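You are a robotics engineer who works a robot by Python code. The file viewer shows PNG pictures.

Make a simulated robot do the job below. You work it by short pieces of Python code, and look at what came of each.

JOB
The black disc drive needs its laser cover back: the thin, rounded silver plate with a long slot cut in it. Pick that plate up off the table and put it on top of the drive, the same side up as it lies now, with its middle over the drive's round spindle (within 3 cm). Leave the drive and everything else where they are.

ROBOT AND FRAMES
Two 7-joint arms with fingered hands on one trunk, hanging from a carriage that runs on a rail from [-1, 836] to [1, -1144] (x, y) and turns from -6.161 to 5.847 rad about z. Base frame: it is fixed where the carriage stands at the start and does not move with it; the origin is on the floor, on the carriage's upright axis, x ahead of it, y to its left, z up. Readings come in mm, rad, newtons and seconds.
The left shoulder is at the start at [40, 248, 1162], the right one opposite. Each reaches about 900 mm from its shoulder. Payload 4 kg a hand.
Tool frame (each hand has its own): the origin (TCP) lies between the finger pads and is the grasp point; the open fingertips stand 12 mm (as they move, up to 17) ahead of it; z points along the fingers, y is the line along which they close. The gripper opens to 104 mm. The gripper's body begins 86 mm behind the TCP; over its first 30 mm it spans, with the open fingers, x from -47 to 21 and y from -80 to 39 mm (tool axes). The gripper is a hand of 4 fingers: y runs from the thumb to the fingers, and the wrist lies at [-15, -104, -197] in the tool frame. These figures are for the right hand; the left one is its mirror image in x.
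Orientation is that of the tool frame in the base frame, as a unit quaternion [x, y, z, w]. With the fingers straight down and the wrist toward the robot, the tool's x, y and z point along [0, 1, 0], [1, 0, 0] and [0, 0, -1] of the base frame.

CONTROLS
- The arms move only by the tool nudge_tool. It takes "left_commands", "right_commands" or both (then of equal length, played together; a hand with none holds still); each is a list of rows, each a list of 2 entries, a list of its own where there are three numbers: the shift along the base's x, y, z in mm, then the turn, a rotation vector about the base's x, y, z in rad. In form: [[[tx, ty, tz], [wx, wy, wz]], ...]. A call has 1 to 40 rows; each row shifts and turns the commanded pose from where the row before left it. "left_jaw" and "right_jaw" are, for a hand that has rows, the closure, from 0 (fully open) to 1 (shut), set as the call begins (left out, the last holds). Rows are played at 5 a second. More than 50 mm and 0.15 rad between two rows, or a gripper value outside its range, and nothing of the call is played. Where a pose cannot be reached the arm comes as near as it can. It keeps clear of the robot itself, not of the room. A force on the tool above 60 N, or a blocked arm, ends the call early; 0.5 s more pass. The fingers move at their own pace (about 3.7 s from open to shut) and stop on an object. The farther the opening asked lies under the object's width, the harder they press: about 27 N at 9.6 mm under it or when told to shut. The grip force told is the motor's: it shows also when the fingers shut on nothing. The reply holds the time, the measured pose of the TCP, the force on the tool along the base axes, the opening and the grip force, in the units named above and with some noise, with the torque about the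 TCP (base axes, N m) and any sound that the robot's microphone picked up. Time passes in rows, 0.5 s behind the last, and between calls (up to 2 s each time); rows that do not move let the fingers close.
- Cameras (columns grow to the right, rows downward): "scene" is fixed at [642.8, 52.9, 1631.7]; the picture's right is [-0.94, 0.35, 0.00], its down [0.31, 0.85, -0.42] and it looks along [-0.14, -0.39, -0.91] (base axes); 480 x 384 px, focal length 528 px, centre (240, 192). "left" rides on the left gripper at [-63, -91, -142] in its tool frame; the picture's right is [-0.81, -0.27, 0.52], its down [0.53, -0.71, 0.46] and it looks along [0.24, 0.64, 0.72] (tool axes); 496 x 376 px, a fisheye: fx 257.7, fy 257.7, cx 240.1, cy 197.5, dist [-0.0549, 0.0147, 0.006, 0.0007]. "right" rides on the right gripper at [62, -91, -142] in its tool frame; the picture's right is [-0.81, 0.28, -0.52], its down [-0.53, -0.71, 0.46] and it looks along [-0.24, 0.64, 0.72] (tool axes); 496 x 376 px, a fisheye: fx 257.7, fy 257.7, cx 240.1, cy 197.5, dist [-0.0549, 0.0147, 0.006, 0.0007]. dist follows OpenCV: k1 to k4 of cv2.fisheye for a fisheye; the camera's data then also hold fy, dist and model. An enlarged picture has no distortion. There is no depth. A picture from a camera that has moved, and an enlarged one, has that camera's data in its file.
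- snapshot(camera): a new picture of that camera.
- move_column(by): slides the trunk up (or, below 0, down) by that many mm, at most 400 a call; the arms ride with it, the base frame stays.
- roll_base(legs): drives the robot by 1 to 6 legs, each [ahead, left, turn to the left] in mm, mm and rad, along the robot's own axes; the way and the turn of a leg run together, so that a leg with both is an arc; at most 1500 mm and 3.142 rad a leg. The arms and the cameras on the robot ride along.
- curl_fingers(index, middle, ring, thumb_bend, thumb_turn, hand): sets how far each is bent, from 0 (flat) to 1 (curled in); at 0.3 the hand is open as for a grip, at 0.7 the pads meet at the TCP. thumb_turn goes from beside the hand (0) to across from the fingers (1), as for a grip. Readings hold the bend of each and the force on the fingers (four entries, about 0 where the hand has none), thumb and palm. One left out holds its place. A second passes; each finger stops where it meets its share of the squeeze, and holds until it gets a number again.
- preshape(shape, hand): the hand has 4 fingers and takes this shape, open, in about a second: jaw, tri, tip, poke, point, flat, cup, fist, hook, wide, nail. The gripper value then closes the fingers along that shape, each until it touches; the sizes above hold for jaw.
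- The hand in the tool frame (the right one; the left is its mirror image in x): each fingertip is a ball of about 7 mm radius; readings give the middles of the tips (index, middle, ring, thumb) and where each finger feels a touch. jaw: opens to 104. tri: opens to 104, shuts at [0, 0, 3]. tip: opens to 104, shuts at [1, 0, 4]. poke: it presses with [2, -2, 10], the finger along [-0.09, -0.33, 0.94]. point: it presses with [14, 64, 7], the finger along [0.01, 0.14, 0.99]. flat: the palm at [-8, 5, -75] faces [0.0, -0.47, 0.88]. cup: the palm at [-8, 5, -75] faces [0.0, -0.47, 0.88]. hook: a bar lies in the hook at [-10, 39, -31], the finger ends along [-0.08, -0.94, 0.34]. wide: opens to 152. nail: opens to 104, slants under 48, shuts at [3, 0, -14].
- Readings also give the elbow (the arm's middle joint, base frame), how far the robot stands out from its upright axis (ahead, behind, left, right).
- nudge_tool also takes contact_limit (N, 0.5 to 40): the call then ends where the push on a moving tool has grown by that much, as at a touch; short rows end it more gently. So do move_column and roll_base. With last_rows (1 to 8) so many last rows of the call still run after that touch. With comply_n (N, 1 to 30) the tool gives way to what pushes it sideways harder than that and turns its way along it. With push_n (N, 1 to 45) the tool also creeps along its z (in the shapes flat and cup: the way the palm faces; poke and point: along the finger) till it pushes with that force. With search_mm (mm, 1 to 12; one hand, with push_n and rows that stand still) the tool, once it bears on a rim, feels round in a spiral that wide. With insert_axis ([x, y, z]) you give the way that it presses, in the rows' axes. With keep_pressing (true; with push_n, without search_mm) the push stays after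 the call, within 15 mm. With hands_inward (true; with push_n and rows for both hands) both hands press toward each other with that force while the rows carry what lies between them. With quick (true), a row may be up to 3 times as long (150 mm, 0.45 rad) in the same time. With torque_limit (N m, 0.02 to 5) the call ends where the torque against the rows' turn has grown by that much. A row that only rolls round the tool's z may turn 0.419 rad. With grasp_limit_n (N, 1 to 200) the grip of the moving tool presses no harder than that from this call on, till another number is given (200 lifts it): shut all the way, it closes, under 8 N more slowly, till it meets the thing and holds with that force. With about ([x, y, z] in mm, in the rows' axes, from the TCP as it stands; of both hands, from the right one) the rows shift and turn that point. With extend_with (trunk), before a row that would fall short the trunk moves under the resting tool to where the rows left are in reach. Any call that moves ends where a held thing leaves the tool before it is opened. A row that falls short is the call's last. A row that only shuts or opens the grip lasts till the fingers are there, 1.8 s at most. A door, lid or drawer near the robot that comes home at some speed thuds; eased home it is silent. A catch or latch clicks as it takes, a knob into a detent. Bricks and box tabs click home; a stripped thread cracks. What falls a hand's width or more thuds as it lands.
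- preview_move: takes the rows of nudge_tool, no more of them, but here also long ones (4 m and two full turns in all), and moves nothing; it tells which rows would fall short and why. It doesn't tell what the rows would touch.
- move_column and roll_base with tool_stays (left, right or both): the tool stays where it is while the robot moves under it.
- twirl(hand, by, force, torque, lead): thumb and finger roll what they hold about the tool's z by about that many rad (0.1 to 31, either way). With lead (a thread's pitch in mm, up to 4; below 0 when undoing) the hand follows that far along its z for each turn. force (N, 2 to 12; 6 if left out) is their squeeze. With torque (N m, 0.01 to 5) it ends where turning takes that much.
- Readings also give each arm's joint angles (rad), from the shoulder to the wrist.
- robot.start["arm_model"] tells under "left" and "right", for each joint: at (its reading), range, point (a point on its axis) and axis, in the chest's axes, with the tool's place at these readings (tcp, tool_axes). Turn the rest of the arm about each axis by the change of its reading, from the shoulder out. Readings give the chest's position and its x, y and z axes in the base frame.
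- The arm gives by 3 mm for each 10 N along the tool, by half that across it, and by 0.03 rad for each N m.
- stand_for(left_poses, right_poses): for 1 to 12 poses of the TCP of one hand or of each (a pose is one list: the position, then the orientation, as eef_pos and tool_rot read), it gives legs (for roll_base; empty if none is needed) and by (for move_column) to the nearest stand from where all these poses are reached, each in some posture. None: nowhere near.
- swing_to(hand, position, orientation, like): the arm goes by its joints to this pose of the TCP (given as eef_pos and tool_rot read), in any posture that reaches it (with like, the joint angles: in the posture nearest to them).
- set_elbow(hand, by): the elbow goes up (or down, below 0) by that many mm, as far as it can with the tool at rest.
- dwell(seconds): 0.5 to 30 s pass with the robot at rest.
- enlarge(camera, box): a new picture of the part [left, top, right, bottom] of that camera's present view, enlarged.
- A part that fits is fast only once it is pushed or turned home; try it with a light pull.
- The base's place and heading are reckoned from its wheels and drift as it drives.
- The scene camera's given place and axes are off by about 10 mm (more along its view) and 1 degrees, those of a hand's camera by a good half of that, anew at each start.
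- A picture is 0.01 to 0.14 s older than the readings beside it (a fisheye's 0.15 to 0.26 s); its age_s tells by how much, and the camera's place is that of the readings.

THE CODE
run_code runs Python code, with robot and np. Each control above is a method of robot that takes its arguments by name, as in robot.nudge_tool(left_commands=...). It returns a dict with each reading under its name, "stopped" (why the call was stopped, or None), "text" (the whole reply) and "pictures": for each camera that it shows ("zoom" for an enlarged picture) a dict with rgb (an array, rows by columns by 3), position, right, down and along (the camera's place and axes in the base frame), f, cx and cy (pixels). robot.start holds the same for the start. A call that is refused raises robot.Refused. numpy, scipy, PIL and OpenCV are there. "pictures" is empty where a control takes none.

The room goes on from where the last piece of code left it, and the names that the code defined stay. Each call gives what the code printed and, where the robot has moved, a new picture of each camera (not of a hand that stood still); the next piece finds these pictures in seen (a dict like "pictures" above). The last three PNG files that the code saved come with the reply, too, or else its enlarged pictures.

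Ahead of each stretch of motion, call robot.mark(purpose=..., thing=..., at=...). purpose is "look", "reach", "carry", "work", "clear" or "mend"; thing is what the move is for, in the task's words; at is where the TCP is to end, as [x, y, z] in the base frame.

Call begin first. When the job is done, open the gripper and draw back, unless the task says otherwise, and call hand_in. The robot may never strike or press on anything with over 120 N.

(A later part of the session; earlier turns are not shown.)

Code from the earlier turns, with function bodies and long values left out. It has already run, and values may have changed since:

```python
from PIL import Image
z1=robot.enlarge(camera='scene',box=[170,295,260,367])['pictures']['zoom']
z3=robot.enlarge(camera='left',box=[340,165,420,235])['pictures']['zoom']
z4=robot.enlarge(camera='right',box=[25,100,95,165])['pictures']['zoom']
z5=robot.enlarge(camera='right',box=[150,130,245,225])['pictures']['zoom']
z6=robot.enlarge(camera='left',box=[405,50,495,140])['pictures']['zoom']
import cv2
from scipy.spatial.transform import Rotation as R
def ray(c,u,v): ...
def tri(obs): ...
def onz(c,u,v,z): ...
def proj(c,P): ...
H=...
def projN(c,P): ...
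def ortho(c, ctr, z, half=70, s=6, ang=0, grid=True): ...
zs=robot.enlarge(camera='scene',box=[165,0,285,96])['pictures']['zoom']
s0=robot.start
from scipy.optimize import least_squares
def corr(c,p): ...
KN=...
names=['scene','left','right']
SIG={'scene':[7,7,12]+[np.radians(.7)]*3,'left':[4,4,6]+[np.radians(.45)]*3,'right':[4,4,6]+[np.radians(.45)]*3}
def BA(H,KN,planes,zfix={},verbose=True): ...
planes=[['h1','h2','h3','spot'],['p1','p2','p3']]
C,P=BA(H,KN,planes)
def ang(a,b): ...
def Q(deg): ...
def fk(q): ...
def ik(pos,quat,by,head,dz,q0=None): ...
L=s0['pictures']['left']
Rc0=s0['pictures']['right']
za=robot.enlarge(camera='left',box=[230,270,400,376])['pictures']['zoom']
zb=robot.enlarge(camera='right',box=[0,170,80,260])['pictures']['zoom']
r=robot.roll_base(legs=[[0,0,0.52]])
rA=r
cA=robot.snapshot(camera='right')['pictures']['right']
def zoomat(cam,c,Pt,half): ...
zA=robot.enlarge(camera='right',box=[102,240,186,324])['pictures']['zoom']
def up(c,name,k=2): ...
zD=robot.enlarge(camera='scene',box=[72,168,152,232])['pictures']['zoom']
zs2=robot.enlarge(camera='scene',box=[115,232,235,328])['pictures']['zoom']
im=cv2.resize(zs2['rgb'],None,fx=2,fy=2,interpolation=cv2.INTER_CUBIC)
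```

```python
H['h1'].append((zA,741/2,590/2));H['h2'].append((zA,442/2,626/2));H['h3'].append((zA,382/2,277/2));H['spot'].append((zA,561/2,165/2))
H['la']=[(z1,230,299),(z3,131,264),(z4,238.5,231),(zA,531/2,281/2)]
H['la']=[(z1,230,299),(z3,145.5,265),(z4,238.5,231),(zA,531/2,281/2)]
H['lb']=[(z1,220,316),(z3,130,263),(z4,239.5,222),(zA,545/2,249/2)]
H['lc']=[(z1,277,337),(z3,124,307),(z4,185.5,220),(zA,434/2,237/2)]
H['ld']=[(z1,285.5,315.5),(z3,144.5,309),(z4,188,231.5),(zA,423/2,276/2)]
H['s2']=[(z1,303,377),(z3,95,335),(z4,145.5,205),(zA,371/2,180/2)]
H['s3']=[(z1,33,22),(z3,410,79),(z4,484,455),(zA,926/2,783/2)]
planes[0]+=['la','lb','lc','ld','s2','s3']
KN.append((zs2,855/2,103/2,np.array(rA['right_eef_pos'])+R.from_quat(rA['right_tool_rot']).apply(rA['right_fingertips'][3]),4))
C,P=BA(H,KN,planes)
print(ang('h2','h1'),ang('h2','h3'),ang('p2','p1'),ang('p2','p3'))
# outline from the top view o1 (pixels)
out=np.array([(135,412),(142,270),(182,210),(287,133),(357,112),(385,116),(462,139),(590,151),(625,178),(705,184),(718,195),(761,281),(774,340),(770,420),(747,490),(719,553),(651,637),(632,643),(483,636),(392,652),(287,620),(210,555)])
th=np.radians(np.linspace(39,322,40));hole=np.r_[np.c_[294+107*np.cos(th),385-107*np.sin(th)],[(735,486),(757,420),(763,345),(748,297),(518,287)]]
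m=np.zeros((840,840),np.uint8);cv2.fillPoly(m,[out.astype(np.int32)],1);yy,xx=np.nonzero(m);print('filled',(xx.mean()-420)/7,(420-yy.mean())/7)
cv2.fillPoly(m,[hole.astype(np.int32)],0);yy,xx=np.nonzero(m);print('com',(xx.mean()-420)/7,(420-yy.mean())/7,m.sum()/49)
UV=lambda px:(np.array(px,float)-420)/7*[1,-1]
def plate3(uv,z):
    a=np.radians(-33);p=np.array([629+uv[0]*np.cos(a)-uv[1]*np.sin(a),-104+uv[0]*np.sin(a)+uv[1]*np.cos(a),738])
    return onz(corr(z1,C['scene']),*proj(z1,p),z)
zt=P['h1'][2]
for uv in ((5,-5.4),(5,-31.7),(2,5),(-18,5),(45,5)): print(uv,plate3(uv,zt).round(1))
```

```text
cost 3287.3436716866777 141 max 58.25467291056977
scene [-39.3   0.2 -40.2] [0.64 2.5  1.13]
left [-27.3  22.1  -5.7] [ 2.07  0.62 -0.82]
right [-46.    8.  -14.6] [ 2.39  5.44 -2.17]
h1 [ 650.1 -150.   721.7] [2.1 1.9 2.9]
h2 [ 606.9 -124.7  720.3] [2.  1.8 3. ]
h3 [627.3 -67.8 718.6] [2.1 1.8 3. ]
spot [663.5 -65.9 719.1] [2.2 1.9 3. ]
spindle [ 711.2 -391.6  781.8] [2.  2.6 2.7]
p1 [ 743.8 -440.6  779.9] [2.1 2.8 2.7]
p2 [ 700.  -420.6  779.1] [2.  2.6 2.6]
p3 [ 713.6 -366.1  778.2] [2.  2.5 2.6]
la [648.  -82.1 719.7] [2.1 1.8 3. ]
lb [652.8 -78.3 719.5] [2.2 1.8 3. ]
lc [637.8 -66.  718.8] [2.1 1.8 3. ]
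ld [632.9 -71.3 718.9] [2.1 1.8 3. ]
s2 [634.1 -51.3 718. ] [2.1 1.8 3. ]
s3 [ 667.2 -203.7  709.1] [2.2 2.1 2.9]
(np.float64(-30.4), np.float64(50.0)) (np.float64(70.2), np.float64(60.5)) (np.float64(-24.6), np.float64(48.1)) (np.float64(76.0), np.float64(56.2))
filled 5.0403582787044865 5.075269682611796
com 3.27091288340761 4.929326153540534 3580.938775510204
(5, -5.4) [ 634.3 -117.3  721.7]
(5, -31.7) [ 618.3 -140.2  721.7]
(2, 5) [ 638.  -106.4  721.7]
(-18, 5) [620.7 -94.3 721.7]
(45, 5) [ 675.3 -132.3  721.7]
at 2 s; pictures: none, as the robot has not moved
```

```python
H['s3']=[(zs2,727/2,436/2),(z3,410,79),(z4,484,455),(zA,926/2,783/2)]
C,P=BA(H,KN,planes)
print(ang('h2','h1'),ang('h2','h3'),ang('p2','p1'),ang('p2','p3'))
zt=P['h1'][2]
for uv in ((5,-5.4),(5,-31.7),(3.3,5),(-18,5),(45,5)): print(uv,plate3(uv,zt).round(1))
```

```text
cost 3772.3061165018657 141 max 54.812956098844836
scene [37.6 -9.3 -2.8] [ 0.48 -3.15 -0.34]
left [-3.2 -9.6 -5.7] [-0.57  0.21  1.13]
right [-40.1  10.6 -14. ] [-0.02  5.64 -1.28]
h1 [ 648.5 -167.   713. ] [2.3 2.  3.2]
h2 [ 604.8 -141.6  713. ] [2.1 1.8 3.2]
h3 [624.9 -85.2 712.1] [2.3 1.8 3.2]
spot [661.1 -83.2 711.9] [2.4 1.9 3.2]
spindle [ 726.6 -417.2  745.9] [2.4 2.8 3. ]
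p1 [ 763.7 -471.5  740.4] [2.6 3.1 3. ]
p2 [ 716.7 -449.3  740.2] [2.4 2.9 3. ]
p3 [ 729.5 -390.5  740.3] [2.4 2.7 3. ]
la [645.7 -99.3 712.4] [2.3 1.9 3.2]
lb [650.5 -95.5 712.3] [2.3 1.9 3.2]
lc [635.4 -83.3 712.1] [2.3 1.8 3.2]
ld [630.5 -88.6 712.2] [2.3 1.8 3.2]
s2 [631.6 -68.9 711.8] [2.3 1.8 3.2]
s3 [ 647.1 -219.2  708.7] [2.3 2.1 3.2]
(np.float64(-30.1), np.float64(50.6)) (np.float64(70.3), np.float64(60.0)) (np.float64(-25.3), np.float64(52.0)) (np.float64(77.7), np.float64(60.2))
(5, -5.4) [ 635.8 -134.   713. ]
(5, -31.7) [ 621.6 -157.4  713. ]
(3.3, 5) [ 639.9 -123.8  713. ]
(-18, 5) [ 621.  -112.1  713. ]
(45, 5) [ 677.1 -146.9  713. ]
at 2 s; pictures: none, as the robot has not moved
```

```python
H.pop('s3');planes[0].remove('s3')
C,P=BA(H,KN,planes)
def resid():
    for k in H: print(k,[(proj(corr(c,C[c['name']]),P[k])-[u,v]).round(1).tolist() for c,u,v in H[k]])
resid()
print(ang('h2','h1'),ang('h2','h3'),ang('p2','p1'),ang('p2','p3'))
zt=P['h1'][2]
for uv in ((5,-5.4),(5,-31.7),(3.3,5),(-18,5),(45,5)): print(uv,plate3(uv,zt).round(1))
```

```text
cost 18.60673504749783 132 max 1.9965438369559745
scene [-2.  -1.1  1.9] [ 1.08 -0.07 -0.54]
left [-5.8 -3.4 -5. ] [0.75 0.09 0.32]
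right [-0.7  2.5 -5.2] [-0.03  0.2  -0.35]
h1 [ 638.8 -158.   750. ] [2.  1.9 3.1]
h2 [ 598.1 -134.3  750. ] [1.9 1.8 3.1]
h3 [616.2 -80.4 750. ] [2.  1.8 3.1]
spot [649.9 -78.6 749.8] [2.1 1.8 3.1]
spindle [ 709.8 -401.9  769.1] [2.1 2.6 2.8]
p1 [ 742.4 -451.2  764. ] [2.3 2.8 2.7]
p2 [ 699.6 -431.6  764. ] [2.1 2.6 2.7]
p3 [ 712.8 -376.4  764. ] [2.1 2.5 2.7]
la [635.8 -93.9 750.1] [2.1 1.8 3.1]
lb [640.2 -90.3 750. ] [2.1 1.8 3.1]
lc [626.  -78.7 750. ] [2.  1.8 3.1]
ld [621.5 -83.8 750. ] [2.  1.8 3.1]
s2 [622.2 -64.9 749.9] [2.  1.8 3.1]
h1 [[-0.6, 0.0], [0.4, 0.0], [-0.3, 0.1], [-0.3, -0.2]]
h2 [[-0.6, 0.1], [0.3, 0.0], [-0.2, 0.2], [-0.3, -0.2]]
h3 [[0.3, -0.0], [-0.2, -0.4], [-0.2, 0.5], [0.2, -0.1]]
spot [[0.8, -0.4], [-0.6, -0.6], [-0.1, -0.3], [0.4, 0.0]]
spindle [[0.7, -0.4], [-2.0, -0.9], [0.2, 0.3]]
p1 [[-0.0, 0.7], [1.3, 0.4], [0.3, -0.3]]
p2 [[0.1, 0.6], [-0.2, -1.7], [-0.1, 0.3]]
p3 [[-0.5, -0.0], [1.7, 2.4], [0.1, -0.4]]
la [[-0.1, -0.1], [-0.0, 1.4], [0.5, -0.1], [0.6, -0.0]]
lb [[-0.1, -0.4], [-0.8, 0.2], [-0.0, 0.1], [-0.0, 0.4]]
lc [[-0.4, -0.2], [-0.1, 0.1], [0.0, 0.2], [-0.4, -0.1]]
ld [[-0.2, -0.2], [-0.3, 0.1], [-0.1, 0.1], [-0.1, 0.1]]
s2 [[0.4, 0.6], [0.7, -1.0], [0.0, -0.2], [-0.2, -0.0]]
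(np.float64(-30.3), np.float64(47.1)) (np.float64(71.4), np.float64(56.8)) (np.float64(-24.6), np.float64(47.0)) (np.float64(76.6), np.float64(56.8))
(5, -5.4) [ 625.  -126.6  750. ]
(5, -31.7) [ 611.1 -148.7  750. ]
(3.3, 5) [ 629.1 -117.   750. ]
(-18, 5) [ 611.4 -105.7  750. ]
(45, 5) [ 663.9 -139.2  750. ]
at 2 s; pictures: none, as the robot has not moved
```

```python
def show(r):
    print('stopped:',r['stopped'])
    for l in r['text'].split('\n'):
        if not l.startswith(('left_','chest axes','stands','trunk')): print(l)
def rows_to(r,pos,deg,n,ease=True):
    d=np.array(pos,float)-r['right_eef_pos'];w=(R.from_quat(Q(deg))*R.from_quat(r['right_tool_rot']).inv()).as_rotvec()
    s=np.linspace(0,1,n+1);s=(3*s**2-2*s**3) if ease else s
    return [[(d*k).tolist(),(w*k).tolist()] for k in np.diff(s)]
robot.mark(purpose='reach',thing='laser cover (silver plate)',at=[620,-139,800])
r=robot.move_column(by=-100);print(r['stopped'],r['right_eef_pos'])
r=robot.preshape(shape='nail',hand='right');print(r['right_fingertips'])
rows=rows_to(r,[620,-139,800],58,8)
pv=robot.preview_move(right_commands=rows);print(pv['text'])
if 'would fall short' not in pv['text']:
    r=robot.nudge_tool(right_commands=rows,right_jaw=1-37/104);show(r)
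```

```text
None [637.8, -140.6, 908.0]
[[0.2, 58.3, 2.1], [-9.1, -3.2, -41.7], [-24.5, -7.2, -52.5], [0.3, -58.7, 2.2]]
every row is in reach
right fingertips at the last pose, as now bent (base frame): [[652.0, -90.0, 798.0], [627.0, -146.0, 843.0], [638.0, -158.0, 852.0], [590.0, -189.0, 798.0]]
stopped: None
t: 6.7
right_eef_pos: [622.1, -137.6, 799.8]
right_tool_rot: [0.278, 0.961, 0.0, 0.001]
right_wrist_force: [-0.1, 0.8, -0.2]
right_moment: [-0.04, -0.02, 0.01]
right_width: 37.2
right_grip_force: 0.0
right_shape: nail
right_bend: [0.67, 0.93, 0.95, 0.45, 1.0]
right_finger forces: [0.1, 0.0, 0.0, 0.1, 0.0, 0.0]
right_fingertips: [[1.6, 25.7, -13.9], [-9.5, -3.6, -47.6], [-25.4, -7.8, -55.6], [2.5, -27.3, -15.0]]
right_joint angles: [-0.138, 1.037, 0.298, 1.969, 1.292, -1.258, -0.283]
right_elbow: [305.0, -438.3, 905.7]
right joints allow a turn about the tool's z of: [1.745, -2.967]
robot x, y, heading: [0.5, 0.2, 0.524]
chest position: [-0.8, 0.7, 1062.2]
at 7 s; pictures: scene, right, left
```

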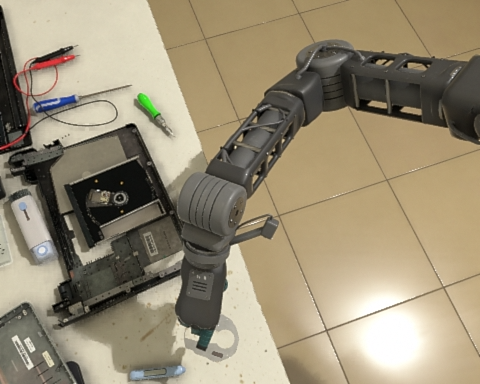

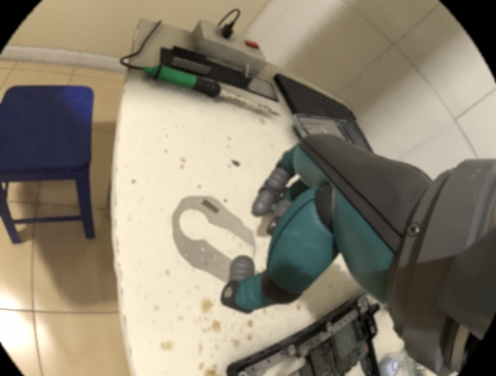

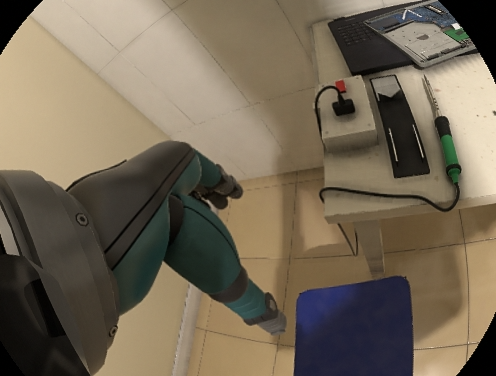

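```python
rB=r
zB=robot.enlarge(camera='right',box=[155,155,305,305])['pictures']['zoom'];zB['name']='right'
print({a:(b if a!='rgb' else b.shape) for a,b in zB.items()})
up(zB,'a.png')
def tips(r): return np.array(r['right_eef_pos'])+R.from_quat(r['right_tool_rot']).apply(r['right_fingertips'])
def overlay(z,r,name,pts=()):
    c=corr(z,C[z['name']]);im=cv2.resize(z['rgb'],None,fx=2,fy=2,interpolation=cv2.INTER_CUBIC)
    for Pt in tips(r)[[0,3]]:
        uv=proj(c,Pt)*2;cv2.circle(im,tuple(int(x) for x in uv),int(7*c['f']*2/((Pt-c['position'])@c['along'])),(255,0,0),1)
    for Pt in pts: cv2.drawMarker(im,tuple(int(x) for x in proj(c,Pt)*2),(0,0,255),cv2.MARKER_CROSS,10)
    Image.fromarray(im).save(name)
overlay(zB,rB,'b.png',[P[k] for k in planes[0]])
```

```text
{'position': array([ 518.5, -180.4,  941.9]), 'right': array([ 0.8312, -0.199 ,  0.5191]), 'down': array([ 0.0714, -0.8878, -0.4547]), 'along': array([ 0.5513,  0.415 , -0.7238]), 'f': 763.0, 'cx': 283.7, 'cy': 135.0, 'age_s': 0.252, 'rgb': (496, 496, 3), 'name': 'right'}
at 7 s; pictures: a.png, b.png
```

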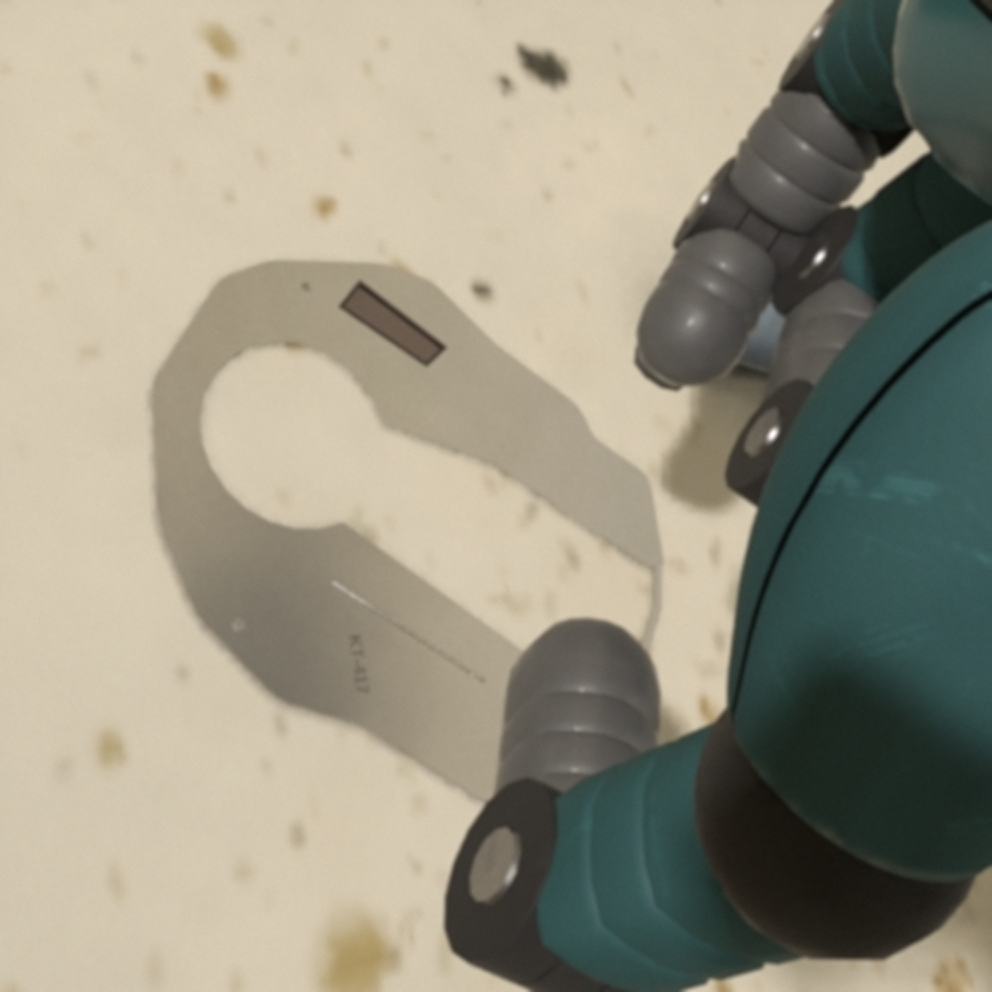

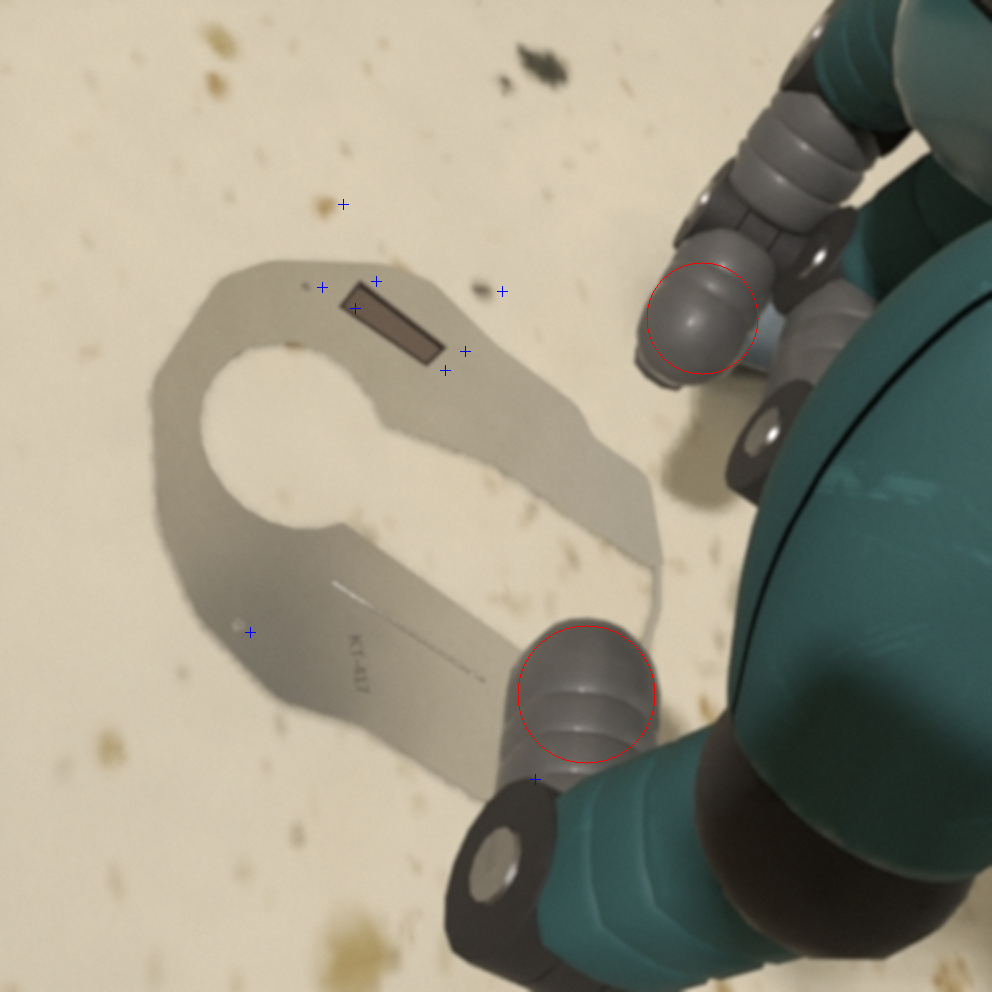

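```python
for k,uv in dict(h2=(237,626),h3=(305,287),spot=(483,290),la=(427,366),lb=(446,347),lc=(360,281),ld=(339,306),s2=(325,206)).items(): H[k].append((zB,uv[0]/2,uv[1]/2))
KN+= [(zB,700/2,321/2,tips(rB)[0],1.5),(zB,585/2,694/2,tips(rB)[3],1.5)]
C,P=BA(H,KN,planes);resid()
zt=P['h1'][2]
for uv in ((5,-5.4),(5,-31.7),(3.3,5),(-18,5),(45,5)): print(uv,plate3(uv,zt).round(1))
cB=corr(zB,C['right'])
print('neck',onz(cB,343/2,523/2,zt).round(1),plate3(UV((381,450)),zt).round(1))
g=(plate3((5,-5.4),zt)+plate3((5,-31.7),zt))/2;print(g)
Image.fromarray(ortho(cB,g,zt,70,6,np.radians(-32))).save('a.png')
```

```text
cost 41.57108463621595 152 max 2.304982123706812
scene [-8.4  4.4  7.4] [ 1.58  0.51 -0.89]
left [-2.7 -3.9 -4.9] [0.55 0.25 0.49]
right [ 0.5 -0.4 -7.3] [-0.86 -0.13 -0.32]
h1 [ 633.7 -159.4  752.4] [0.7 0.4 0.9]
h2 [ 593.5 -135.4  753. ] [0.6 0.4 0.9]
h3 [611.4 -82.4 752.5] [0.7 0.4 0.9]
spot [644.7 -80.6 752.1] [0.7 0.4 0.9]
spindle [ 704.9 -402.3  768.1] [1.1 0.6 1.4]
p1 [ 737.1 -451.5  762.7] [1.2 0.6 1.3]
p2 [ 694.8 -432.   762.8] [1.1 0.6 1.3]
p3 [ 707.9 -376.9  762.9] [1.  0.5 1.2]
la [630.7 -95.7 752.7] [0.7 0.4 0.9]
lb [635.1 -92.1 752.5] [0.7 0.4 0.9]
lc [621.1 -80.7 752.5] [0.7 0.4 0.9]
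ld [616.7 -85.6 752.6] [0.7 0.4 0.9]
s2 [617.4 -67.  752.3] [0.7 0.4 0.9]
h1 [[-0.4, -0.6], [1.0, -0.7], [-0.0, -0.0], [-1.2, -1.6]]
h2 [[-0.4, 0.9], [-0.0, -0.5], [0.1, -0.3], [-0.0, -2.3], [-2.2, 2.4]]
h3 [[0.3, 0.1], [-0.1, -0.3], [0.2, 1.2], [0.1, 0.2], [0.4, -0.8]]
spot [[0.9, -0.8], [-0.5, -0.4], [-0.5, 0.1], [-0.7, 0.4], [2.2, -0.3]]
spindle [[0.7, -0.5], [-2.0, -0.6], [0.2, 0.2]]
p1 [[0.1, 0.1], [1.5, 0.6], [0.2, -0.8]]
p2 [[0.1, 0.7], [-0.2, -1.4], [0.0, 0.3]]
p3 [[-0.8, 0.1], [1.6, 2.8], [0.1, -0.2]]
la [[0.1, -0.0], [-0.2, 1.5], [0.1, 0.0], [-0.3, -0.3], [1.1, 1.0]]
lb [[0.1, -0.4], [-0.9, 0.4], [-0.5, 0.2], [-1.0, 0.3], [1.6, 1.0]]
lc [[-0.5, -0.2], [-0.1, 0.1], [0.2, 0.7], [-0.7, 0.2], [0.4, -0.7]]
ld [[-0.2, -0.0], [-0.4, 0.1], [0.1, 0.6], [-0.4, 0.2], [0.3, -0.0]]
s2 [[0.3, 0.6], [0.8, -0.7], [0.4, 0.9], [-0.5, 0.8], [1.2, -1.8]]
(5, -5.4) [ 620.2 -128.2  752.4]
(5, -31.7) [ 606.4 -150.1  752.4]
(3.3, 5) [ 624.2 -118.6  752.4]
(-18, 5) [ 606.6 -107.5  752.4]
(45, 5) [ 658.7 -140.4  752.4]
neck [ 612.2 -120.6  752.4] [ 612.  -121.7  752.4]
[ 613.26748264 -139.12283349  752.39921189]
at 7 s; pictures: a.png
```

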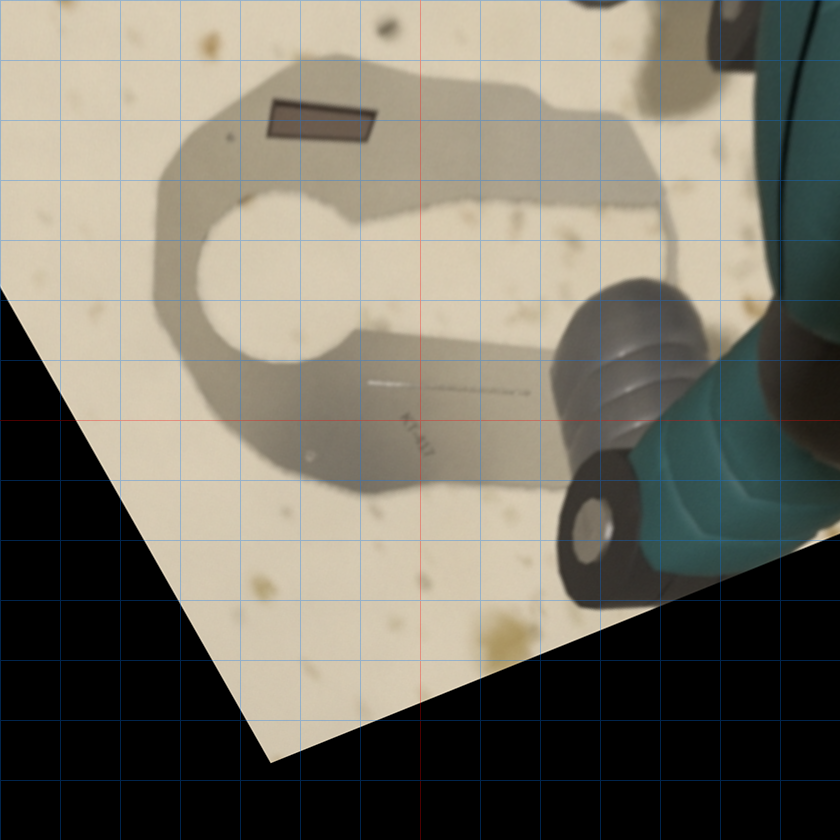

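```python
robot.mark(purpose='reach',thing='laser cover (silver plate)',at=[618.6,-139,746])
r=robot.nudge_tool(right_commands=rows_to(rB,[618.6,-139,752],58,5));show(r);rC=r
zC=robot.enlarge(camera='right',box=[180,155,330,305])['pictures']['zoom'];zC['name']='right'
print(tips(rC))
overlay(zC,rC,'b.png',[P[k] for k in planes[0]]+[[*t[:2],751] for t in tips(rC)[[0,3]]])
```

```text
stopped: None
t: 8.0
right_eef_pos: [618.7, -139.0, 752.7]
right_tool_rot: [0.274, 0.962, 0.0, 0.0]
right_wrist_force: [0.7, 0.1, 0.2]
right_moment: [-0.02, 0.0, -0.02]
right_width: 37.2
right_grip_force: 0.1
right_shape: nail
right_bend: [0.67, 0.93, 0.95, 0.45, 1.0]
right_finger forces: [0.1, 0.0, 0.0, 0.0, 0.0, 0.0]
right_fingertips: [[1.6, 25.7, -13.9], [-9.5, -3.6, -47.6], [-25.4, -7.8, -55.6], [2.5, -27.3, -15.0]]
right_joint angles: [-0.19, 0.983, 0.267, 1.936, 1.248, -1.187, -0.349]
right_elbow: [292.8, -433.4, 888.4]
right joints allow a turn about the tool's z of: [1.745, -2.967]
robot x, y, heading: [0.5, 0.2, 0.524]
chest position: [-0.9, 0.7, 1062.1]
[[ 630.88150002 -116.31385759  766.6       ]
 [ 624.87745013 -147.06530284  800.3       ]
 [ 636.17828569 -159.01273418  808.3       ]
 [ 602.19076    -160.88572582  767.7       ]]
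at 8 s; pictures: scene, right, b.png
```

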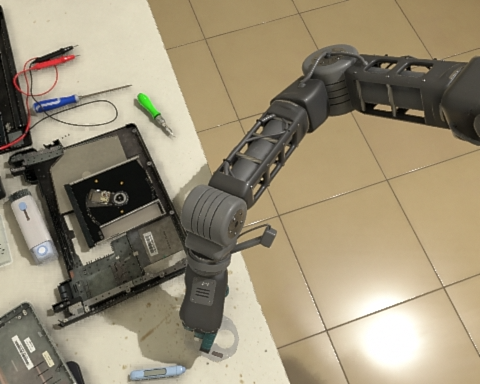

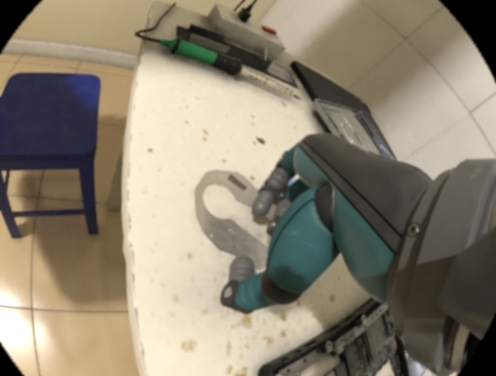

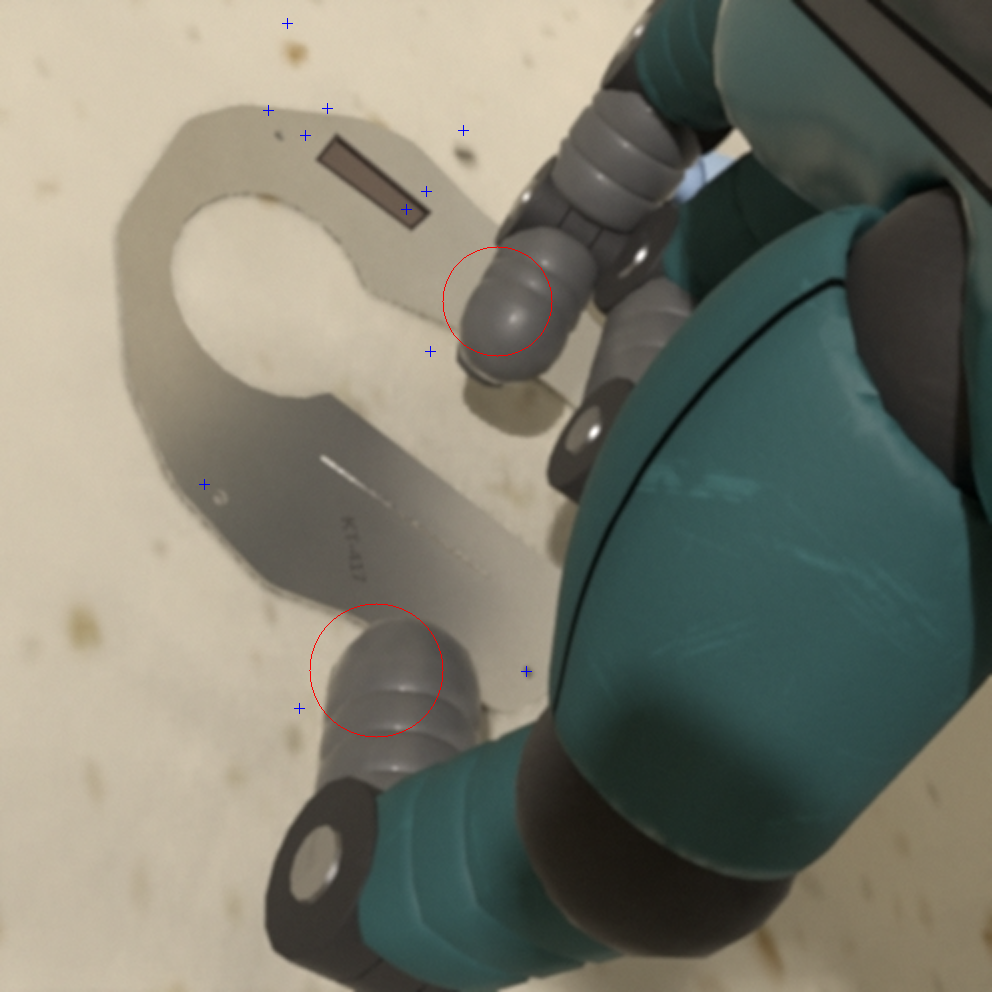

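```python
def rel(c,r):
    Rt=R.from_quat(r['right_tool_rot']);return Rt.inv().apply(c['position']-r['right_eef_pos']).round(1),Rt.inv().apply([c['right'],c['down'],c['along']]).round(4).tolist()
for c,r_ in ((z4,s0),(zA,rA),(zB,rB),(rB['pictures'].get('right',zB),rB),(zC,rC),(seen['right'],rC)): print(c['position'],rel(c,r_))
for i in range(4):
    e=robot.snapshot(camera='right');print(e['text'],list(e.keys())[:6],e['pictures']['right']['position'],e['pictures']['right']['along'])
```

```text
[ 394.2 -377.  1150.9] (array([  61.3,  -90.3, -143.8]), [[-0.811, 0.2756, -0.5162], [-0.5326, -0.7131, 0.4559], [-0.2424, 0.6446, 0.7251]])
[ 528.  -130.8 1150.2] (array([  63.6,  -91.8, -142.2]), [[-0.8095, 0.2757, -0.5183], [-0.5339, -0.713, 0.4545], [-0.2443, 0.6446, 0.7244]])
[ 518.5 -180.4  941.9] (array([  64.5,  -91.4, -142.3]), [[-0.8101, 0.2758, -0.5174], [-0.5335, -0.7128, 0.4553], [-0.2432, 0.6448, 0.7246]])
[ 518.5 -180.4  941.9] (array([  64.5,  -91.4, -142.3]), [[-0.8101, 0.2758, -0.5174], [-0.5335, -0.7128, 0.4553], [-0.2432, 0.6448, 0.7246]])
[ 518.1 -185.1  896. ] (array([  61.2,  -92.2, -143.3]), [[-0.8108, 0.2736, -0.5174], [-0.5316, -0.7138, 0.4558], [-0.2446, 0.6447, 0.7243]])
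[ 518.1 -185.1  896. ] (array([  61.2,  -92.2, -143.3]), [[-0.8108, 0.2736, -0.5174], [-0.5316, -0.7138, 0.4558], [-0.2446, 0.6447, 0.7243]])
taken ['stopped', 'text', 'taken', 'pictures'] [ 518.1 -185.1  896. ] [ 0.5476  0.4191 -0.7243]
taken ['stopped', 'text', 'taken', 'pictures'] [ 518.1 -185.1  896. ] [ 0.5476  0.4191 -0.7243]
taken ['stopped', 'text', 'taken', 'pictures'] [ 518.1 -185.1  896. ] [ 0.5476  0.4191 -0.7243]
taken ['stopped', 'text', 'taken', 'pictures'] [ 518.1 -185.1  896. ] [ 0.5476  0.4191 -0.7243]
at 8 s; pictures: none, as the robot has not moved
```

```python
MC=np.array([[-0.8105,0.2752,-0.5172],[-0.5328,-0.7132,0.4554],[-0.2436,0.6447,0.7246]]).T
U,_,Vt=np.linalg.svd(MC);MC=U@Vt;PC=np.array([62.4,-91.2,-142.4])
VIEWS={}
def addview(key,r,*cs):
    c=cs[0];M=np.array([c['right'],c['down'],c['along']]).T
    Rt=R.concatenate([R.from_matrix(M@MC.T),R.from_quat(r['right_tool_rot'])]).mean()
    VIEWS[key]=((np.array(r['right_eef_pos'])+c['position']-Rt.apply(PC))/2,Rt)
    for c in cs: c['view']=key;c['name']='right'
addview('0',s0,z4,z5);addview('A',rA,zA);addview('B',rB,zB);addview('C',rC,zC)
def toolcam(c,pos,Rt):
    d=dict(c);d['position']=pos+Rt.apply(PC);d['right'],d['down'],d['along']=(Rt.as_matrix()@MC).T;return d
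def vpose(k,V): return VIEWS[k][0]+V[k][:3],R.from_rotvec(V[k][3:])*VIEWS[k][1]
def cam(c,C,V):
    if 'view' in c: c=toolcam(c,*vpose(c['view'],V))
    return corr(c,C[c['name']])
KN=KN[:3]
KT=[(zB,700/2,321/2,np.array(rB['right_fingertips'][0]),1.5),(zB,585/2,694/2,np.array(rB['right_fingertips'][3]),1.5)]
for k,uv in dict(h1=(529,674),h2=(219,497),h3=(279,135),spot=(464,154),la=(411,230),lb=(432,211),lc=(336,133),ld=(315,159),s2=(295,53)).items(): H[k].append((zC,uv[0]/2,uv[1]/2))
SIG['right']=[4,4,5]+[np.radians(.5)]*3
def BA2(zfix={}):
    keys=list(H);vk=list(VIEWS);o=18+6*len(vk)
    X0=np.concatenate([np.zeros(o)]+[tri(H[k])[0] for k in keys])
    def un(X): return {n:X[6*i:6*i+6] for i,n in enumerate(names)},{k:X[18+6*i:24+6*i] for i,k in enumerate(vk)},{k:X[o+3*i:o+3+3*i] for i,k in enumerate(keys)}
    def res(X):
        C,V,P=un(X);r=[C[n]/SIG[n] for n in names]+[V[k]/([2,2,.8,.0012,.0012,.004] if k=='0' else [.7,.7,.7,.0012,.0012,.0012]) for k in vk];cc={}
        for k in keys:
            for c,u,v in H[k]:
                if id(c) not in cc: cc[id(c)]=cam(c,C,V)
                r.append((proj(cc[id(c)],P[k])-[u,v])/c.get('sig',.8))
        for c,u,v,Q_,s in KN: r.append((proj(cam(c,C,V),Q_)-[u,v])/s)
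        for c,u,v,Q_,s in KT: r.append((proj(corr(toolcam(c,np.zeros(3),R.identity()),C['right']),Q_)-[u,v])/s)
        for pl in planes:
            zz=np.array([P[k][2] for k in pl]);r.append((zz-zz.mean())/.4)
        for k,(z,s) in zfix.items(): r.append(np.array([(P[k][2]-z)/s]))
        return np.concatenate(r)
    s=least_squares(res,X0,x_scale='jac');C,V,P=un(s.x);sd=un(np.sqrt(np.diag(np.linalg.inv(s.jac.T@s.jac))))[2]
    print('cost',s.cost,len(s.fun),np.abs(s.fun).max())
    for n in names: print(n,C[n][:3].round(1),np.degrees(C[n][3:]).round(2))
    for k in vk: print(k,V[k][:3].round(1),vpose(k,V)[0].round(1))
    for k in keys: print(k,P[k].round(1),sd[k].round(1))
    return C,V,P
z6['sig']=1.5
C,V,P=BA2()
zt=P['h2'][2];pC,RC=vpose('C',V);tp=pC+RC.apply(rC['right_fingertips']);mid=(tp[0]+tp[3])/2;print(mid)
Image.fromarray(ortho(cam(zC,C,V),mid,zt,70,6,np.radians(-32))).save('a.png')
```

```text
cost 34.35895865931992 194 2.0946976016990853
scene [ 0.2 -5.7 -7.6] [ 0.63 -0.19 -0.62]
left [-8.4 -0.9 -6. ] [ 0.54 -0.1   0.4 ]
right [-2.6  1.4 -6.6] [-0.01  0.33 -0.26]
0 [-2.6 -3.2 -0.6] [ 482.4 -442.  1007.1]
A [-0.1  1.1 -0.5] [ 638.6 -138.9 1007.4]
B [ 0.7 -0.8 -0.2] [ 621.8 -137.9  799.5]
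C [-0.4 -0.1  1. ] [ 618.6 -139.9  754.2]
h1 [ 640.4 -155.4  742. ] [1.1 0.6 1.6]
h2 [ 599.  -131.2  742.2] [1.  0.7 1.6]
h3 [617.5 -76.4 742. ] [1.  0.8 1.5]
spot [651.8 -74.4 741.6] [1.1 0.9 1.5]
spindle [ 713.6 -403.5  760.6] [1.4 1.  2. ]
p1 [ 746.6 -453.9  755.5] [1.6 1.2 2.1]
p2 [ 703.1 -433.9  755.6] [1.4 1.1 2.1]
p3 [ 716.3 -377.6  755.6] [1.4 0.9 2. ]
la [637.3 -90.  742.3] [1.1 0.8 1.5]
lb [641.8 -86.3 742.2] [1.1 0.8 1.5]
lc [627.4 -74.6 742.1] [1.1 0.8 1.5]
ld [622.8 -79.7 742.1] [1.  0.8 1.5]
s2 [623.6 -60.5 741.7] [1.1 0.9 1.5]
[ 616.43581243 -139.45975998  768.61106193]
at 8 s; pictures: a.png
```

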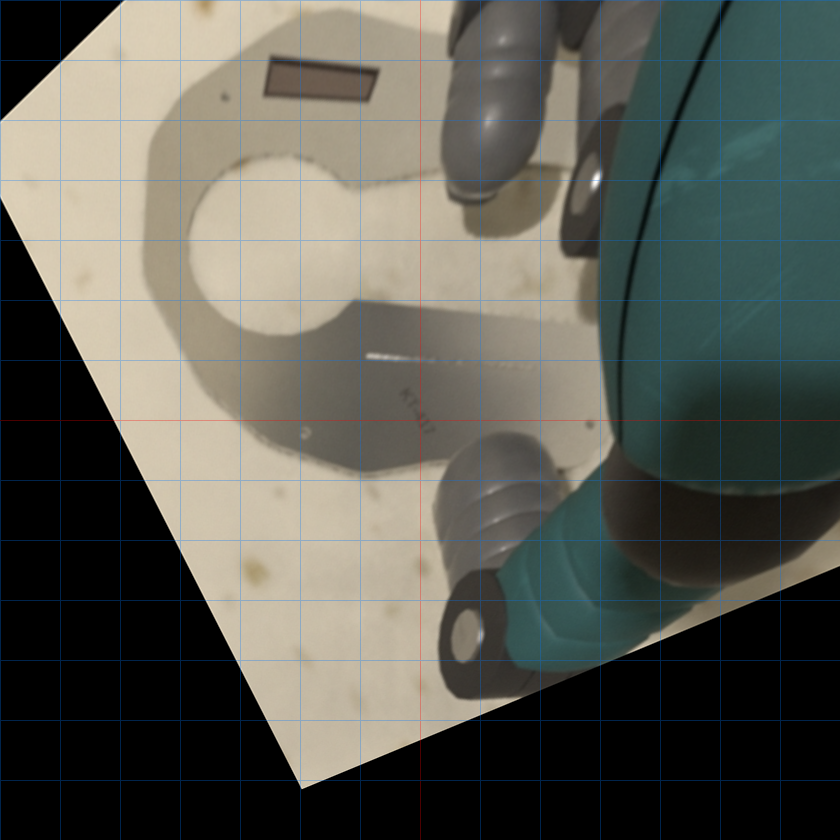

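```python
def rect(c,ctr,f=900,n=400):
    # virtual pinhole from a fisheye, looking at pixel ctr
    p,a=ray(c,*ctr);rt=np.cross(c['down'],a);rt/=np.linalg.norm(rt);dn=np.cross(a,rt)
    g=(np.arange(n)-n/2)/f;A,B=np.meshgrid(g,g);Pw=p+100*(a+A[...,None]*rt+B[...,None]*dn)
    uv=projN(c,Pw).astype(np.float32)
    return dict(position=p,right=rt,down=dn,along=a,f=f,cx=n/2,cy=n/2,rgb=cv2.remap(c['rgb'],uv[...,0],uv[...,1],cv2.INTER_CUBIC))
ims=[]
for c0,r_ in ((Rc0,s0),(seen['right'],rC)):
    ct=corr(toolcam(c0,np.zeros(3),R.identity()),C['right']);row=[]
    for i in (0,3):
        t=np.array(r_['right_fingertips'][i]);v=rect(ct,proj(ct,t),1500);im=(255*(v['rgb']/255.)**.7).astype(np.uint8)
        cv2.circle(im,(200,200),int(7.8*1500/np.linalg.norm(t-ct['position'])),(255,0,0),1);row.append(im)
    ims.append(np.hstack(row))
Image.fromarray(np.vstack(ims)).save('a.png')
```

```text
at 8 s; pictures: a.png
```

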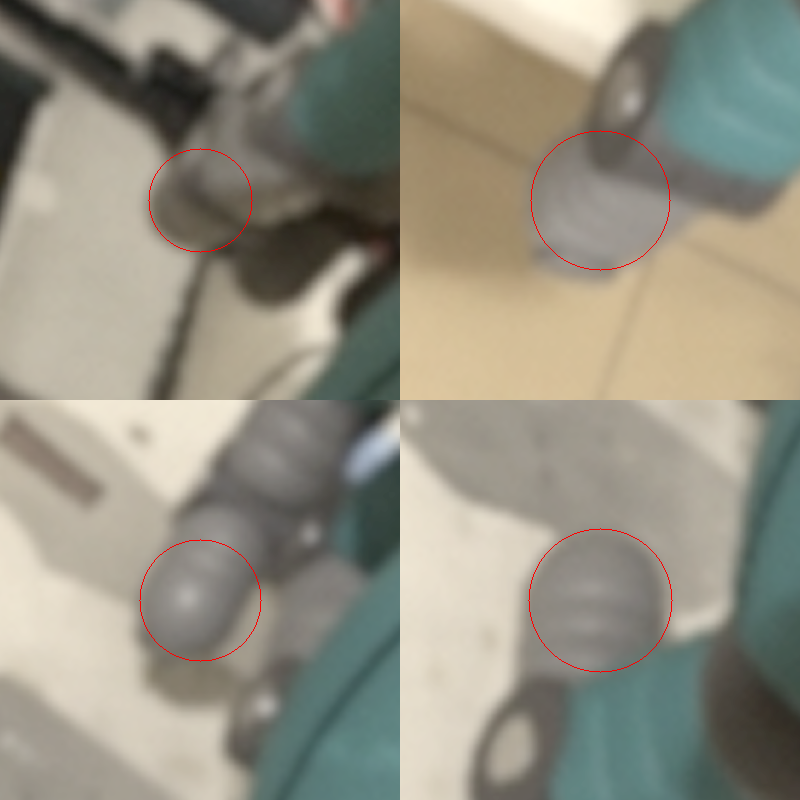

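```python
e1=np.array([.848,-.53,0]);e2=np.array([.53,.848,0]);Z=[[0,0,0],[0,0,0]]
d=4.5*e2+3*e1
robot.mark(purpose='reach',thing='laser cover (silver plate)',at=[623.5,-137.5,738])
r=robot.nudge_tool(right_commands=[[d.tolist(),[0,0,0]]]+[Z]*8,push_n=3);show(r);rD=r
zE=robot.enlarge(camera='right',box=[180,145,330,295])['pictures']['zoom'];up(zE,'a.png')
```

```text
stopped: None
t: 10.0
right_eef_pos: [622.7, -138.2, 742.6]
right_tool_rot: [0.274, 0.962, 0.001, 0.0]
right_wrist_force: [0.4, -0.2, 1.8]
right_mean force: [0.03, 0.15, -0.09]
right_moment: [0.05, 0.01, -0.01]
right_width: 37.2
right_grip_force: 0.0
right_shape: nail
right_bend: [0.67, 0.93, 0.95, 0.45, 1.0]
right_finger forces: [1.3, 0.1, 0.1, 0.0, 0.1, 0.1]
right_fingertips: [[1.6, 25.7, -13.9], [-9.5, -3.6, -47.6], [-25.4, -7.8, -55.6], [2.5, -27.3, -15.0]]
right_touch: [[4.7, 21.3, -7.3], -, -, -]
right_joint angles: [-0.169, 0.976, 0.232, 1.908, 1.237, -1.166, -0.361]
right_elbow: [293.6, -431.9, 882.3]
right joints allow a turn about the tool's z of: [1.745, -2.967]
robot x, y, heading: [0.5, 0.2, 0.524]
chest position: [-0.9, 0.6, 1062.2]
at 10 s; pictures: scene, right, a.png
```

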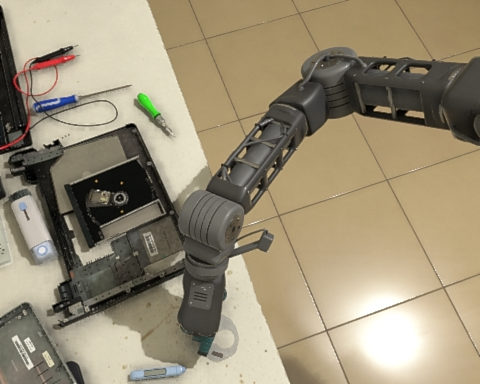

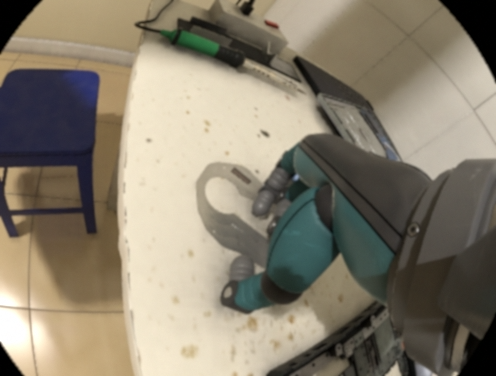

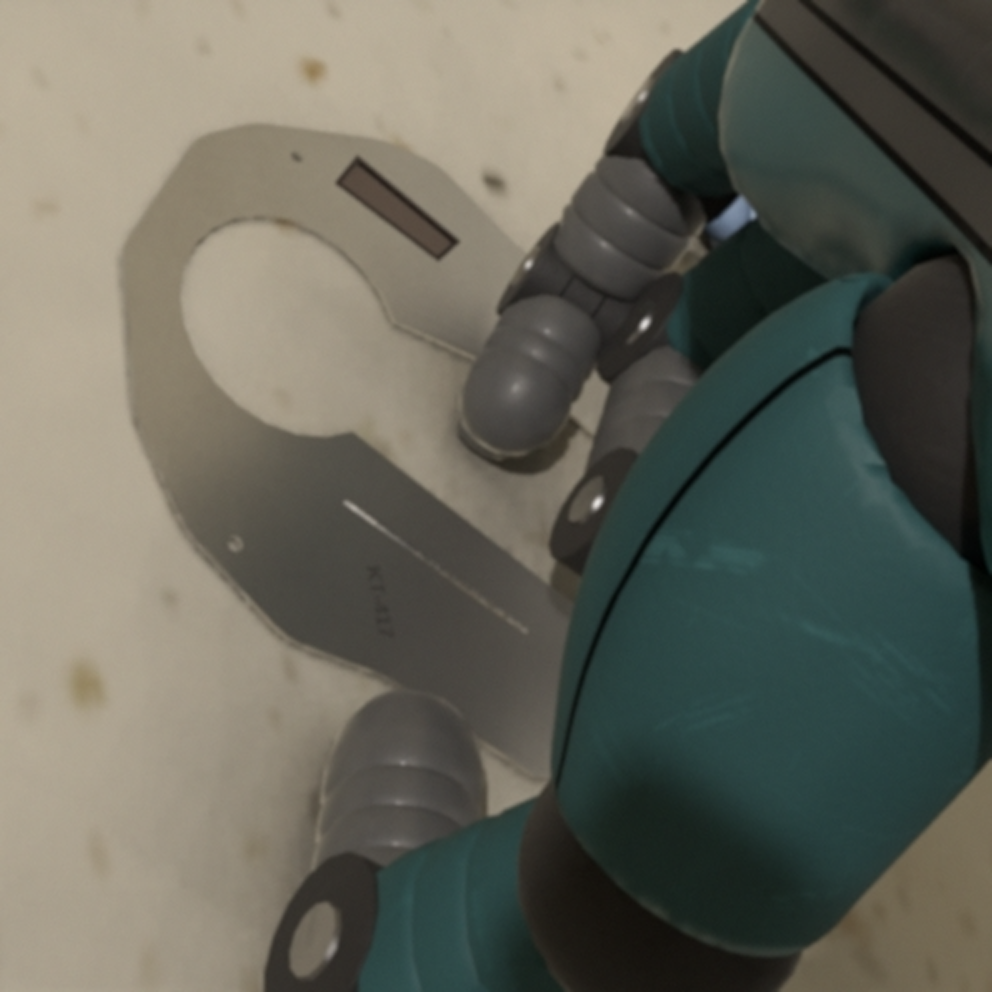

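```python
addview('D',rD,zE)
for k,uv in dict(h2=(235,544),h3=(297,157),spot=(494,182),la=(438,260),lb=(460,240),lc=(357,156),ld=(335,183),s2=(313,70)).items(): H[k].append((zE,uv[0]/2,uv[1]/2))
C,V,P=BA2({'h2':(749.3,.6)})
pD,RD=vpose('D',V);tp=pD+RD.apply(rD['right_fingertips']);mid=(tp[0]+tp[3])/2;print(mid)
Image.fromarray(ortho(cam(zE,C,V),mid,P['h2'][2],70,6,np.radians(-32))).save('a.png')
```

```text
cost 44.83514212673448 217 3.2375305236668552
scene [-2.9 -0.  -2.7] [ 1.14  0.09 -0.81]
left [-6.8 -2.  -7.5] [ 0.52 -0.02  0.33]
right [-3.   0.3 -9.7] [-0.15  0.41 -0.38]
0 [-1.2 -1.9 -0.7] [ 483.7 -440.7 1007. ]
A [-0.3  0.5 -1. ] [ 638.5 -139.4 1007. ]
B [ 0.8 -0.3  0.4] [ 622.  -137.5  800.1]
C [-0.2  0.3  2.3] [ 618.8 -139.5  755.4]
D [ 0.1 -0.2 -0.2] [ 623.3 -137.9  742.6]
h1 [ 637.1 -156.4  748.1] [0.7 0.5 0.6]
h2 [ 596.1 -132.6  748.4] [0.6 0.5 0.6]
h3 [614.4 -78.4 748. ] [0.7 0.6 0.6]
spot [648.3 -76.5 747.4] [0.7 0.6 0.6]
spindle [ 709.8 -401.8  766.2] [1.1 0.9 1.5]
p1 [ 742.5 -451.6  761.3] [1.2 1.1 1.5]
p2 [ 699.5 -431.9  761.4] [1.1 0.9 1.5]
p3 [ 712.4 -376.1  761.4] [1.  0.8 1.4]
la [634.  -91.9 748.3] [0.7 0.6 0.6]
lb [638.4 -88.2 748.2] [0.7 0.6 0.6]
lc [624.2 -76.7 748.1] [0.7 0.6 0.6]
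ld [619.7 -81.7 748.1] [0.7 0.6 0.6]
s2 [620.4 -62.7 747.5] [0.7 0.6 0.6]
[ 621.0928753  -137.53666108  757.01300872]
at 10 s; pictures: a.png
```

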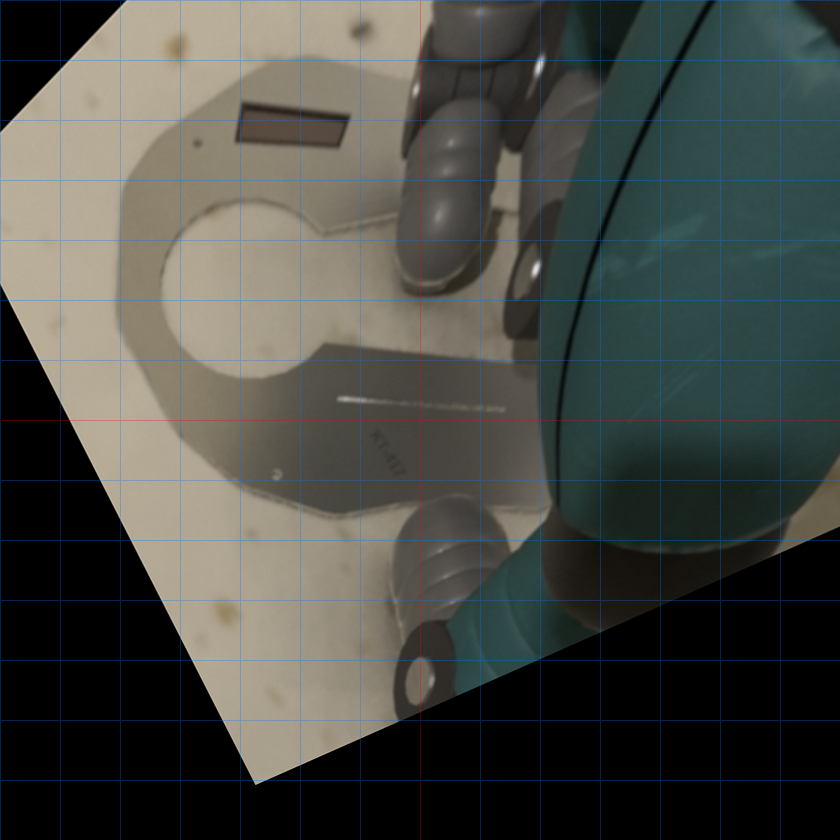

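```python
robot.mark(purpose='reach',thing='laser cover (silver plate)',at=[621.5,-138,741])
d=-1.2*e2-1.5*e1
r=robot.nudge_tool(right_commands=[[d.tolist(),[0,0,0]]]+[Z]*3,push_n=3);show(r)
r=robot.nudge_tool(right_commands=[Z]*6,right_jaw=1.0,grasp_limit_n=5,push_n=3);show(r);rF=r
zF=robot.enlarge(camera='right',box=[180,145,330,295])['pictures']['zoom'];up(zF,'a.png')
```

```text
stopped: None
t: 11.0
right_eef_pos: [622.3, -138.2, 742.6]
right_tool_rot: [0.274, 0.962, 0.001, 0.001]
right_wrist_force: [0.2, 0.0, 3.0]
right_mean force: [1.16, -0.12, 2.79]
right_moment: [0.05, -0.01, 0.0]
right_width: 37.8
right_grip_force: 0.2
right_shape: nail
right_bend: [0.67, 0.93, 0.95, 0.45, 1.0]
right_finger forces: [3.5, 0.0, 0.0, 0.0, 0.1, 0.1]
right_fingertips: [[1.1, 26.3, -14.2], [-9.5, -3.6, -47.6], [-25.4, -7.8, -55.6], [2.5, -27.3, -15.0]]
right_touch: [[4.9, 21.4, -6.4], -, -, -]
right_joint angles: [-0.178, 0.972, 0.239, 1.915, 1.236, -1.164, -0.361]
right_elbow: [291.9, -434.6, 882.8]
right joints allow a turn about the tool's z of: [1.745, -2.967]
robot x, y, heading: [0.5, 0.2, 0.524]
chest position: [-0.5, 0.6, 1062.2]
stopped: None
t: 13.6
right_eef_pos: [622.0, -139.1, 744.3]
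right_tool_rot: [0.274, 0.962, 0.0, -0.001]
right_wrist_force: [0.5, -0.9, 2.2]
right_mean force: [-0.58, -1.03, 3.28]
right_moment: [0.0, 0.04, 0.01]
right_width: 20.2
right_grip_force: 5.1
right_shape: nail
right_bend: [0.73, 0.99, 1.0, 0.5, 1.0]
right_finger forces: [8.1, 0.1, 0.0, 0.0, 7.1, 0.0]
right_fingertips: [[3.1, 14.3, -13.0], [-8.9, -3.3, -57.1], [-24.8, -5.5, -63.5], [1.7, -22.1, -13.7]]
right_touch: [[1.9, 10.1, -6.9], -, -, [-1.7, -17.5, -6.2]]
right_joint angles: [-0.178, 0.976, 0.239, 1.916, 1.236, -1.168, -0.358]
right_elbow: [292.0, -435.0, 882.6]
right joints allow a turn about the tool's z of: [1.745, -2.967]
robot x, y, heading: [0.5, 0.2, 0.524]
chest position: [-0.5, 0.5, 1062.1]
at 14 s; pictures: scene, right, a.png
```

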